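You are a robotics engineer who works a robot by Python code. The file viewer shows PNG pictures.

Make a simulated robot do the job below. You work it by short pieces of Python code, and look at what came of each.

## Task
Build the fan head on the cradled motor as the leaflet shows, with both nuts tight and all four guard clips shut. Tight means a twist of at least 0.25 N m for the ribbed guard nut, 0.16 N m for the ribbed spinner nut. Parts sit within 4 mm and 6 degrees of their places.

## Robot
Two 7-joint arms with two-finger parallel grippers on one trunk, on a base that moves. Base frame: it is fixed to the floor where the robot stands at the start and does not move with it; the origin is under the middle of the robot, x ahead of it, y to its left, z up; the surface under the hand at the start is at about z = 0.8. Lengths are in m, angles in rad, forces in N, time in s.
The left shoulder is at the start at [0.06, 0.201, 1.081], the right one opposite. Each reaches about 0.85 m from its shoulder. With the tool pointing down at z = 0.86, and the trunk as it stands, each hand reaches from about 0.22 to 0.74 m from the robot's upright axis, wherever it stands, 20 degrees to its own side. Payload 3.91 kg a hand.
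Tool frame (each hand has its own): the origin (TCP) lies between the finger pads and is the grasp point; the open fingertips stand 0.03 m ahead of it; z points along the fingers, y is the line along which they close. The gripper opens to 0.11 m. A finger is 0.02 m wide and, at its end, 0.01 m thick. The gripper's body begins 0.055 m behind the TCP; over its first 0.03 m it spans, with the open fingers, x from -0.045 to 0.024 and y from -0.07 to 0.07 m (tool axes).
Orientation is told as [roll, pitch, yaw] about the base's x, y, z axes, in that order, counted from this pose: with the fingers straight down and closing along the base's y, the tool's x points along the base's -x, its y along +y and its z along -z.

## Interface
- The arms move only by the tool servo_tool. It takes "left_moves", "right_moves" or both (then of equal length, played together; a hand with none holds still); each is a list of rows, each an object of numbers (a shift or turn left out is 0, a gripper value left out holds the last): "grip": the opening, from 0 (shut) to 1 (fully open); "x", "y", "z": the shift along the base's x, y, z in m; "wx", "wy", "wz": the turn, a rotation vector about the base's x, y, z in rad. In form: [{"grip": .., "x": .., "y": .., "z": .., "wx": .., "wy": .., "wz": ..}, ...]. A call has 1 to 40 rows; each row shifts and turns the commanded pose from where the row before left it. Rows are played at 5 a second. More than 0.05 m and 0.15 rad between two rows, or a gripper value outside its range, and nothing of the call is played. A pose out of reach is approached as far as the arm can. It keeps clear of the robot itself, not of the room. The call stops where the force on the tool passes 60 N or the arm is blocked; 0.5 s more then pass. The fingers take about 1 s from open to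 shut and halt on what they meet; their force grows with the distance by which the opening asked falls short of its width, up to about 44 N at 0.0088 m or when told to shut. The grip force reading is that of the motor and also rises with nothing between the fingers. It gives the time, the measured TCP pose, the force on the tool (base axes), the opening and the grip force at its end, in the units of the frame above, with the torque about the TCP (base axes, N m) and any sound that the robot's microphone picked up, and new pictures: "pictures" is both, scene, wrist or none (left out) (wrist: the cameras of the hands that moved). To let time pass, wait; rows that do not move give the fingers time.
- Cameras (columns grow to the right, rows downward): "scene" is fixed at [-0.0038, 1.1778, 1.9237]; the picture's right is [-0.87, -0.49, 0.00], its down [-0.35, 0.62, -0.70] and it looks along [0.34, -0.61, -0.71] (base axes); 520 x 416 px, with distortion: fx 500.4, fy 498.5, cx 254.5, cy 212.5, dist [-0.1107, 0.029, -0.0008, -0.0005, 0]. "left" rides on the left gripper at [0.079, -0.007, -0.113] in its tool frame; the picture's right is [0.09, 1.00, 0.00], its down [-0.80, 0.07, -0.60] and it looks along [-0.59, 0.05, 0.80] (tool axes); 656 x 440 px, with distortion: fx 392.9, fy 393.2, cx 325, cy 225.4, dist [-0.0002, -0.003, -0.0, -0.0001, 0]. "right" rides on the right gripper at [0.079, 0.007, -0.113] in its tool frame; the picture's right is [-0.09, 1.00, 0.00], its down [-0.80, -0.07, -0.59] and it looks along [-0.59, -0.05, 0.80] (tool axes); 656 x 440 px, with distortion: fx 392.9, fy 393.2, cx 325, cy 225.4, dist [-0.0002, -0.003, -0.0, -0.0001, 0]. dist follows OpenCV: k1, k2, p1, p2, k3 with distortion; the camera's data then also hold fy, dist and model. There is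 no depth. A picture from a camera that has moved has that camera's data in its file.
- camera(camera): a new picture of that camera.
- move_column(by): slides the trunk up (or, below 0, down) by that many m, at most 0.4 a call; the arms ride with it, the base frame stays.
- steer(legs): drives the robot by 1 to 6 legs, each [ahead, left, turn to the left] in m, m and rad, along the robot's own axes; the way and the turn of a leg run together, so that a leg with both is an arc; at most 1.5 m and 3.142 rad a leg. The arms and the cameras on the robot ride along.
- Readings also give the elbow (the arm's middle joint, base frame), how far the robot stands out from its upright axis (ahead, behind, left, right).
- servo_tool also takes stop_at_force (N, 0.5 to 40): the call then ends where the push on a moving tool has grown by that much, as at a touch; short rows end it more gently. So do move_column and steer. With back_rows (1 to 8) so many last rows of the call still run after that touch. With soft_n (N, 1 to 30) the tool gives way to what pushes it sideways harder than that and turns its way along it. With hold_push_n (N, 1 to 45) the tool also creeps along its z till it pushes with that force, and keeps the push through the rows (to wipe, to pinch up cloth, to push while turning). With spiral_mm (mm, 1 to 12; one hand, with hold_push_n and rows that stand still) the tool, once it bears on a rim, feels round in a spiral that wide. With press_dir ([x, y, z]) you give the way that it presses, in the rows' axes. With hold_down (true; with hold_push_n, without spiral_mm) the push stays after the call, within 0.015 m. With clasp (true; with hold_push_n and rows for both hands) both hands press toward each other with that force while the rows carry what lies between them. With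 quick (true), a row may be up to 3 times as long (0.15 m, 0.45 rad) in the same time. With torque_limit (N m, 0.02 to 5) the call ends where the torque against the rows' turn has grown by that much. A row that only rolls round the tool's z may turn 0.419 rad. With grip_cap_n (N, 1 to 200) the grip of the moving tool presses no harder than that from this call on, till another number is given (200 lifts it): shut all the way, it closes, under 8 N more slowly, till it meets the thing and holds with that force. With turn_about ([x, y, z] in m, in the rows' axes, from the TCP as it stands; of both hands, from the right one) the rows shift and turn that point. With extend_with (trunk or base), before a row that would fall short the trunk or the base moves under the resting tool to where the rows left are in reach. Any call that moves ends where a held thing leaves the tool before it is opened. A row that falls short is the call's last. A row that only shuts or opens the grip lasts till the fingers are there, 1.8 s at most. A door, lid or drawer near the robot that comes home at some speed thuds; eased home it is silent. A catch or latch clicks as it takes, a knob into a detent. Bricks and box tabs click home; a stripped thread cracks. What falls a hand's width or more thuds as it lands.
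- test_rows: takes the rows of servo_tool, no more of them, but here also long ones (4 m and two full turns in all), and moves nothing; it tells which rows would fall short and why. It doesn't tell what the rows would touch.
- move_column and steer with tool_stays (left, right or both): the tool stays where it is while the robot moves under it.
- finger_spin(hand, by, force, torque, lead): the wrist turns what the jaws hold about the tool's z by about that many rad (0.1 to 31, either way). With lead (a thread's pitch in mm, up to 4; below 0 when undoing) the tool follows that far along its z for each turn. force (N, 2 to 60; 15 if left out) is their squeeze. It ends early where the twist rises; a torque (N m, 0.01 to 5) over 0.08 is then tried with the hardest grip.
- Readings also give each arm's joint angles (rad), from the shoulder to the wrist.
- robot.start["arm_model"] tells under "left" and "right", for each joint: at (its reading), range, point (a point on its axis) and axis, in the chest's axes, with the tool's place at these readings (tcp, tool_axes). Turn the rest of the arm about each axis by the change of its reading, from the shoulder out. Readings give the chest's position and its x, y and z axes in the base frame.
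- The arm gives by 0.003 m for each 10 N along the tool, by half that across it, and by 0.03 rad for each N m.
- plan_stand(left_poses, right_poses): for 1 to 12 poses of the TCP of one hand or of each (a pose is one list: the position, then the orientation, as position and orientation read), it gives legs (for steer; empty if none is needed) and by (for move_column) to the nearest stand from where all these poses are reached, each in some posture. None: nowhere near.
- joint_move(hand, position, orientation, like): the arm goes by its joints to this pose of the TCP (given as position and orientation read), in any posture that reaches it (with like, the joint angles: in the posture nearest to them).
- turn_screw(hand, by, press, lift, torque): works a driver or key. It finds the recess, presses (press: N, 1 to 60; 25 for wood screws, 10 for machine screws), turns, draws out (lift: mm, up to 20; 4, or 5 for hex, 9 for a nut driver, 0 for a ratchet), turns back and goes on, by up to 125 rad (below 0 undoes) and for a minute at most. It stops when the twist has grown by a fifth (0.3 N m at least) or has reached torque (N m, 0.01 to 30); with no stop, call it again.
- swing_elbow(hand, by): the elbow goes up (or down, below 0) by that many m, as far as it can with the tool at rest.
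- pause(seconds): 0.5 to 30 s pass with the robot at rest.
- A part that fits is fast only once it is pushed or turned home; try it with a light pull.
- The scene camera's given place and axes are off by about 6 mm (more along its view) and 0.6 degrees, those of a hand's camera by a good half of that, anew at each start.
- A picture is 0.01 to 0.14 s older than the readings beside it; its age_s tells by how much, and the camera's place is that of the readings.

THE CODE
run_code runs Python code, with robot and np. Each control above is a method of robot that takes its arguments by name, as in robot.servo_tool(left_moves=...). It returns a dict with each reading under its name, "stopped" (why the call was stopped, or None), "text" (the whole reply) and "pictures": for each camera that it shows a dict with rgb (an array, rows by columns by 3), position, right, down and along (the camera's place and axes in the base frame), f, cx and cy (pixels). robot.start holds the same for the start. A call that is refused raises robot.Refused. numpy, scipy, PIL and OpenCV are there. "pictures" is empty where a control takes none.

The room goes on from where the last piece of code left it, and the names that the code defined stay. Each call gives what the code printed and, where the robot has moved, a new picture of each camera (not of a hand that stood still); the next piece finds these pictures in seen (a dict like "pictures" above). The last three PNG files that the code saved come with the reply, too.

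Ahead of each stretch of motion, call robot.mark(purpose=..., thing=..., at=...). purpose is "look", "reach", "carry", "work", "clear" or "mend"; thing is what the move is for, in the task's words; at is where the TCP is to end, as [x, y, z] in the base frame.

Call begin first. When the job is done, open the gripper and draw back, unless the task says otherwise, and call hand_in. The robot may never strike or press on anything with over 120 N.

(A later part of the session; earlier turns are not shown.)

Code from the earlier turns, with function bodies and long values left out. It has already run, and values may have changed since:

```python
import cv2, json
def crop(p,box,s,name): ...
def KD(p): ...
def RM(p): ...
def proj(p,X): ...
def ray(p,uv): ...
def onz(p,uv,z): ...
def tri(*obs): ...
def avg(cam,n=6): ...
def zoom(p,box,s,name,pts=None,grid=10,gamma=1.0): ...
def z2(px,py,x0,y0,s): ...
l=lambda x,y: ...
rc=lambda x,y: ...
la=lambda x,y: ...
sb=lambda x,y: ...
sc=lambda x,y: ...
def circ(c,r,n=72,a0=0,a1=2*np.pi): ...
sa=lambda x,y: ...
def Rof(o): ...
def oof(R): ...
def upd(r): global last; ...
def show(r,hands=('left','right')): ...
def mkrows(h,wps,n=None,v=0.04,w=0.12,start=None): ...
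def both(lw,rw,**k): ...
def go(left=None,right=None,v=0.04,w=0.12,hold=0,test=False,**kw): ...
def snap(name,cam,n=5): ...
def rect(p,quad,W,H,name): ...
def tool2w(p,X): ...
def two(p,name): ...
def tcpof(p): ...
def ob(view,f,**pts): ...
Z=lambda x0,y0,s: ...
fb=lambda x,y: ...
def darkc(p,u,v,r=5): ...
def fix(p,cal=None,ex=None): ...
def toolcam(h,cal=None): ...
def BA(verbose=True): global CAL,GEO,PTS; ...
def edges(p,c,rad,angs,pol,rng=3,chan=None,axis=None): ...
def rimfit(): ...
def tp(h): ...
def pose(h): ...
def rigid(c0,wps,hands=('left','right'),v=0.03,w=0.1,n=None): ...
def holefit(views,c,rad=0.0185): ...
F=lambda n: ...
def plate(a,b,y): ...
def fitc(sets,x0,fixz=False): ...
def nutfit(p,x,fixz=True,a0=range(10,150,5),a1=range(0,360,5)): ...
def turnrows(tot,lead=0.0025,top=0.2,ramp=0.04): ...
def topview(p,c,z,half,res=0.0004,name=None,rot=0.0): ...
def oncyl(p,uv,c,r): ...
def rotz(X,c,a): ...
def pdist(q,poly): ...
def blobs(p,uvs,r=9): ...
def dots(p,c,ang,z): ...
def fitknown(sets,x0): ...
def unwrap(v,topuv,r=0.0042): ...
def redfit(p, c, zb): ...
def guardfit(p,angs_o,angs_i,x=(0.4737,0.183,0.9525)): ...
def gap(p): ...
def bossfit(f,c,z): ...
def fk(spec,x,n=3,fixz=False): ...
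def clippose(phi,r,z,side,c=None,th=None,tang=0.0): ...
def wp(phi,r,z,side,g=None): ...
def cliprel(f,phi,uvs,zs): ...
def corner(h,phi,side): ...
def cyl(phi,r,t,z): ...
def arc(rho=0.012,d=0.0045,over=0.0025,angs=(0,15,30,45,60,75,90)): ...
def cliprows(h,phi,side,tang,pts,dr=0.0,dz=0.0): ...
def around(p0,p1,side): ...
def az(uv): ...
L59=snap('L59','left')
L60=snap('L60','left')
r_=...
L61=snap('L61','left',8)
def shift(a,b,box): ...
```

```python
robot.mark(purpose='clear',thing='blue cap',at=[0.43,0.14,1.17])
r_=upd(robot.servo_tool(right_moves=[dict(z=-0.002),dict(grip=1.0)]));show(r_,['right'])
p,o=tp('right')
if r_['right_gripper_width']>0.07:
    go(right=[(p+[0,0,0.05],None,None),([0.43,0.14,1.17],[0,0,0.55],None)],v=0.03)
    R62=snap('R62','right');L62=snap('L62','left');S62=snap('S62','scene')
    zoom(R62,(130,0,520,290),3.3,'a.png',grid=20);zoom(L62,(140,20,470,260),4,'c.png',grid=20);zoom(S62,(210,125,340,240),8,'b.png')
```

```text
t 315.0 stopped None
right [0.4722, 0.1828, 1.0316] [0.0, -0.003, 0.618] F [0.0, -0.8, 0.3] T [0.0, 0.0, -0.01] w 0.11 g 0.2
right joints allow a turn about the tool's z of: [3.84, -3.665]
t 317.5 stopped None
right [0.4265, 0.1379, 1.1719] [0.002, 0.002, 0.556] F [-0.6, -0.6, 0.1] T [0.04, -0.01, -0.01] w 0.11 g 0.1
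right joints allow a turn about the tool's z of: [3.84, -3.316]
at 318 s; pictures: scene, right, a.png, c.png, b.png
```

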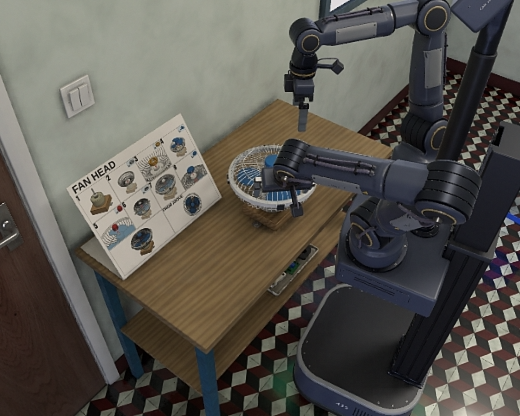

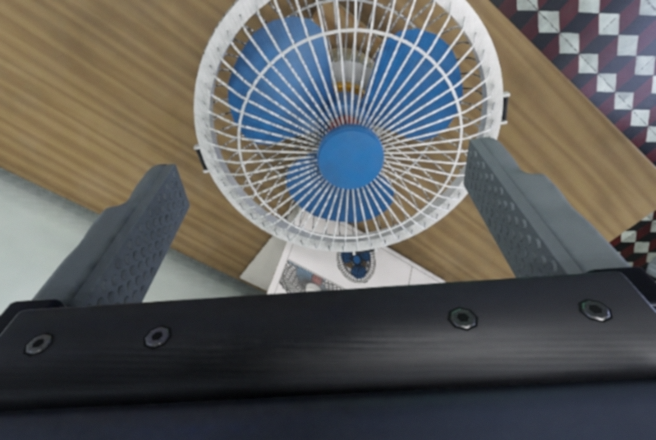

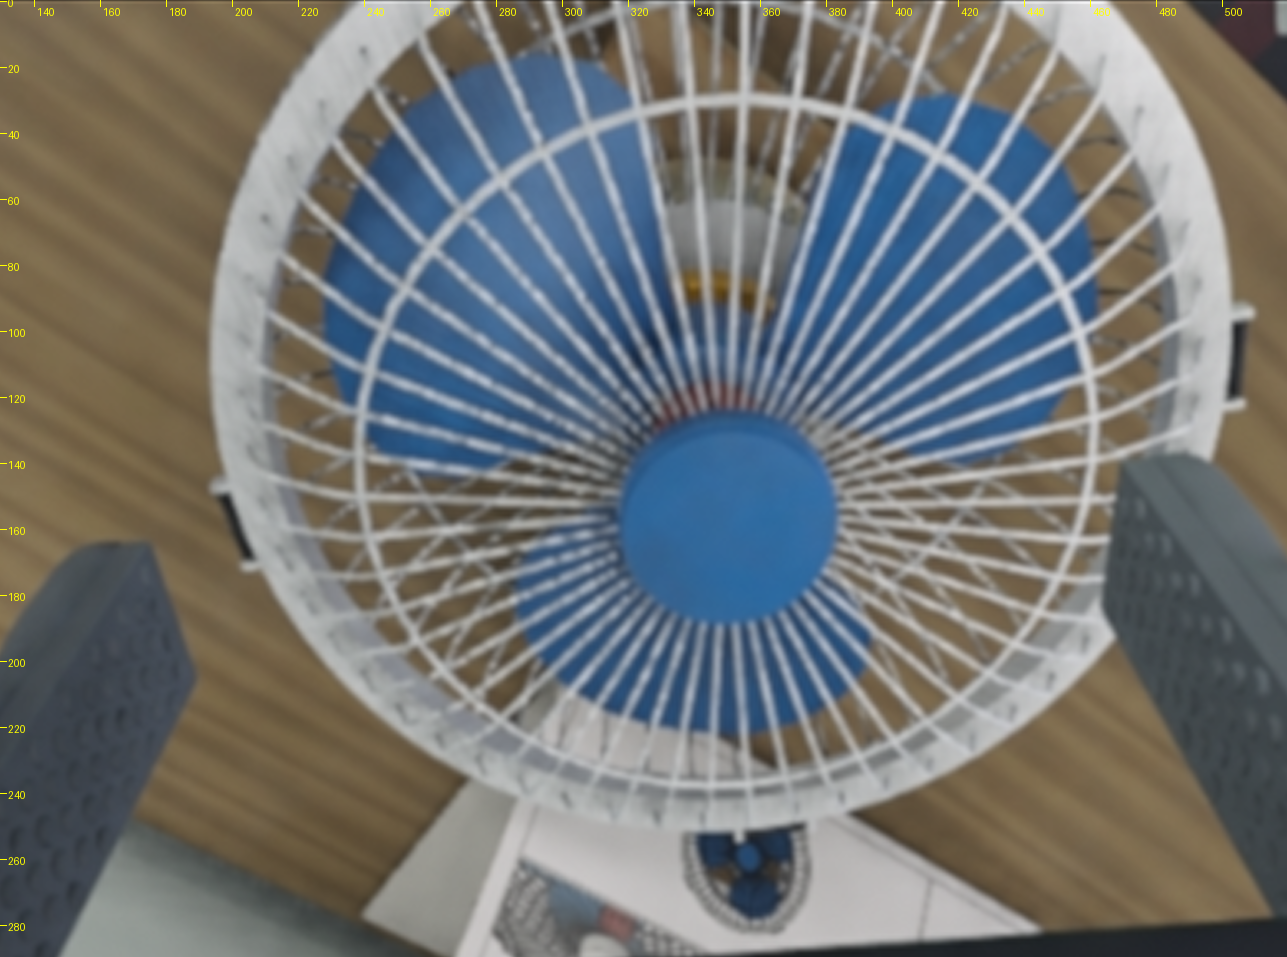

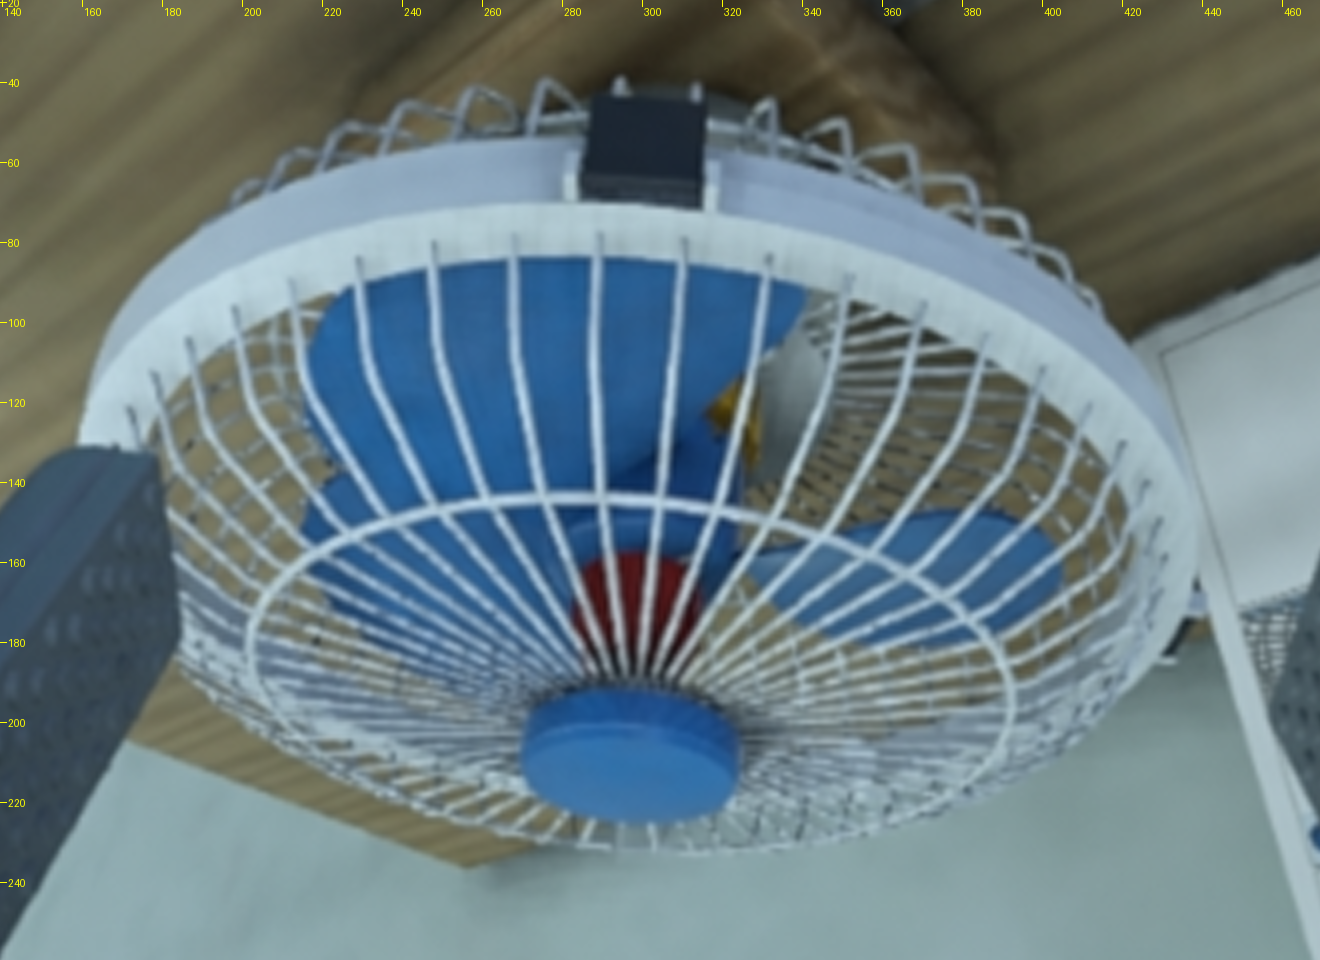

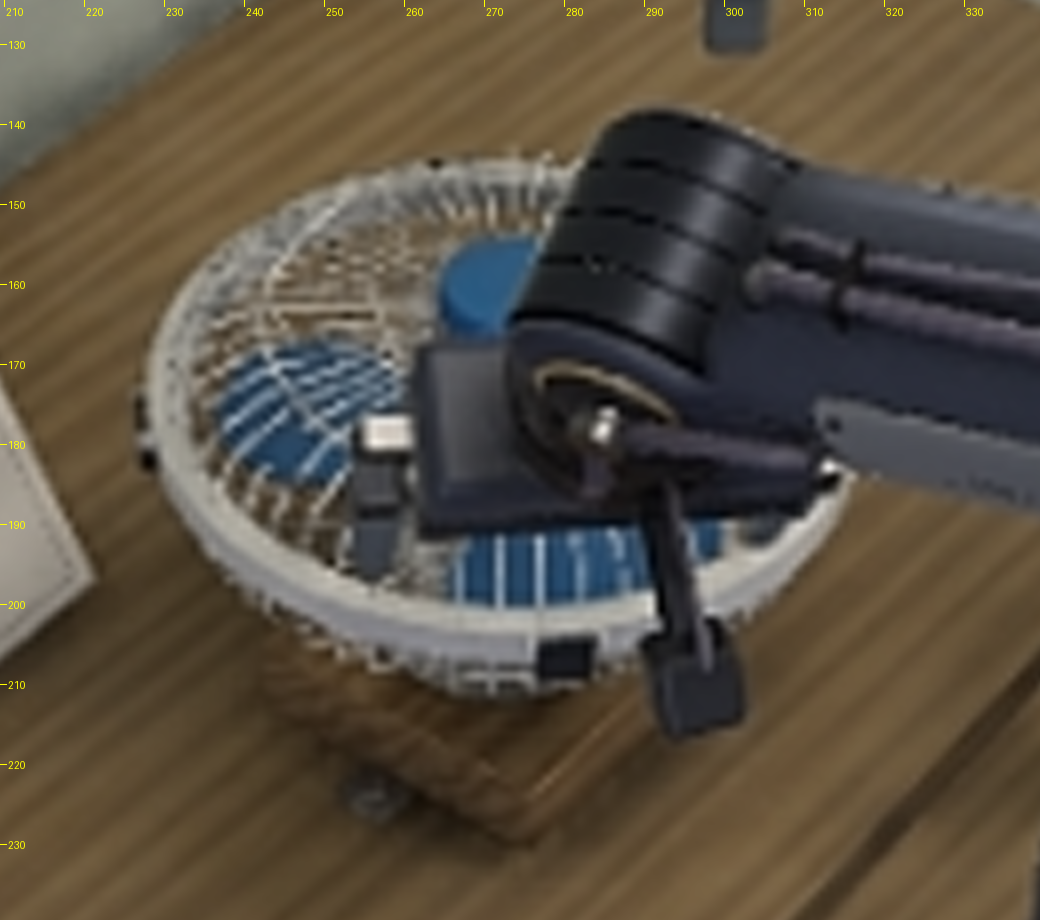

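```python
robot.mark(purpose='clear',thing='fan head',at=[0.365,0.085,1.19])
go(right=[([0.365,0.085,1.19],[0,0,0.55],None)],v=0.025)
R63=snap('R63','right');f=F('R63')
fr=fk([(f,0.1302,0,list(range(140,205,3))+list(range(230,295,3)),1,3,None)],[0.474,0.183,0.961]);print(fr)
zoom(R63,(170,0,510,290),3.6,'a.png',grid=20)
```

```text
t 318.9 stopped None
right [0.3637, 0.0839, 1.191] [0.001, 0.007, 0.547] F [0.3, 0.9, 0.1] T [0.0, 0.04, -0.01] w 0.11 g 0.1
right joints allow a turn about the tool's z of: [2.793, -3.316]
(array([0.4741, 0.1832, 0.9496]), np.float64(0.85), np.float64(0.36), [40])
at 319 s; pictures: scene, right, a.png
```

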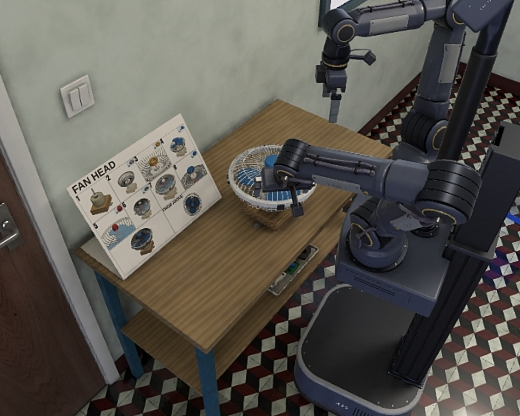

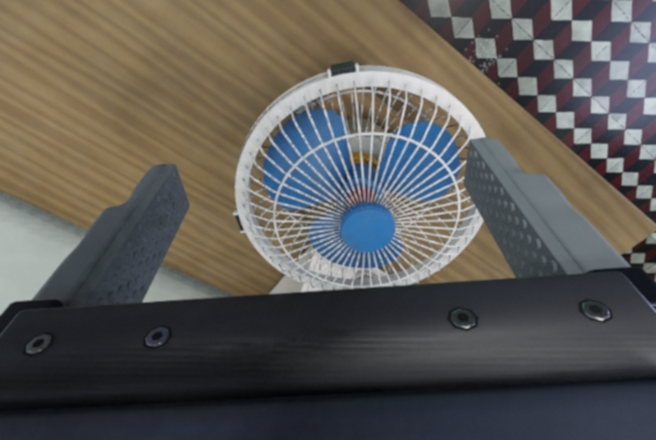

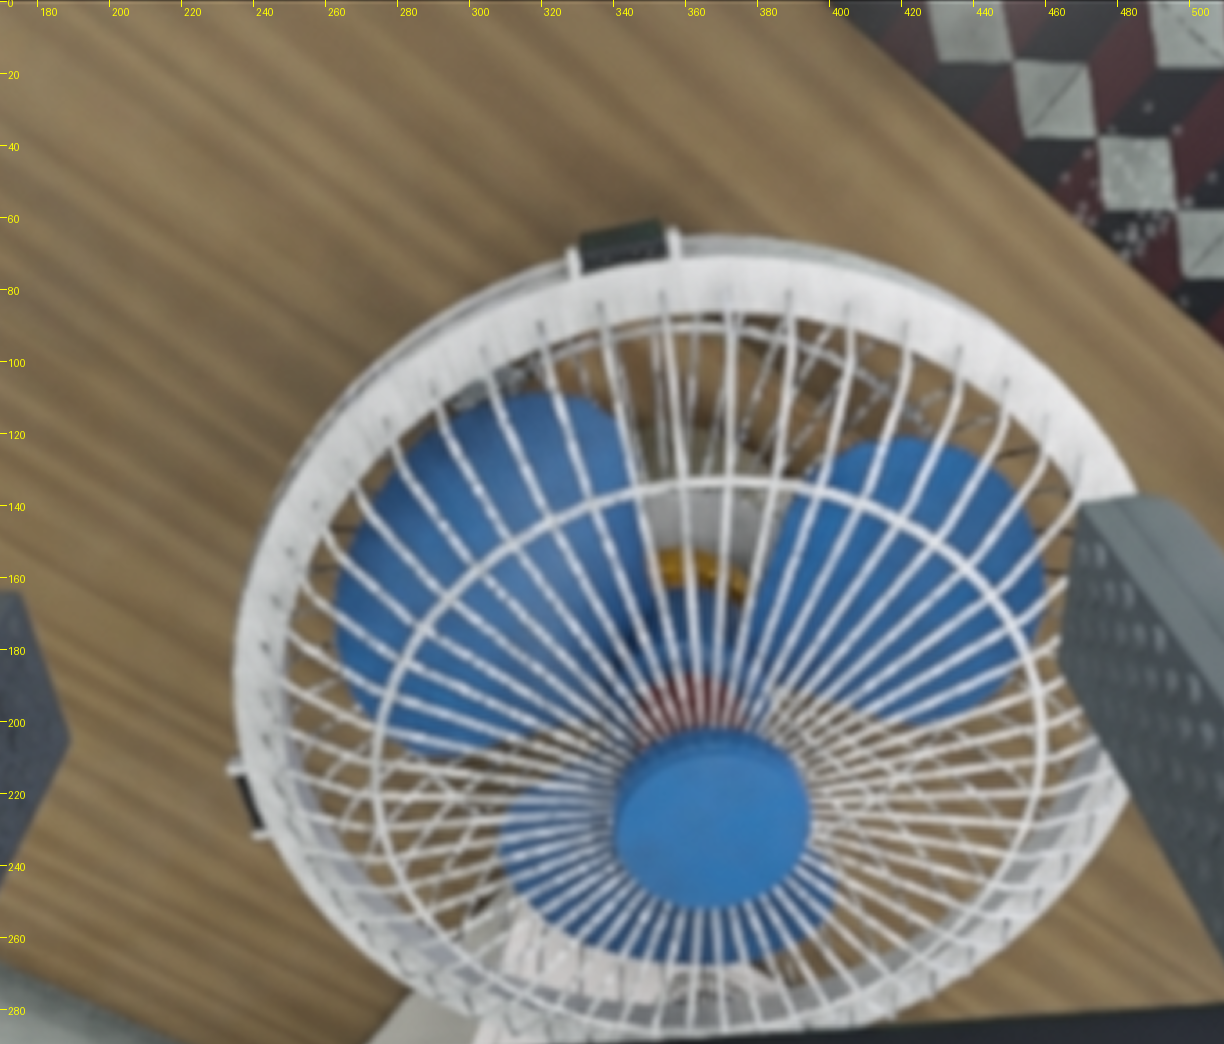

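Request:
hand_in()

```text
Handed in.
```

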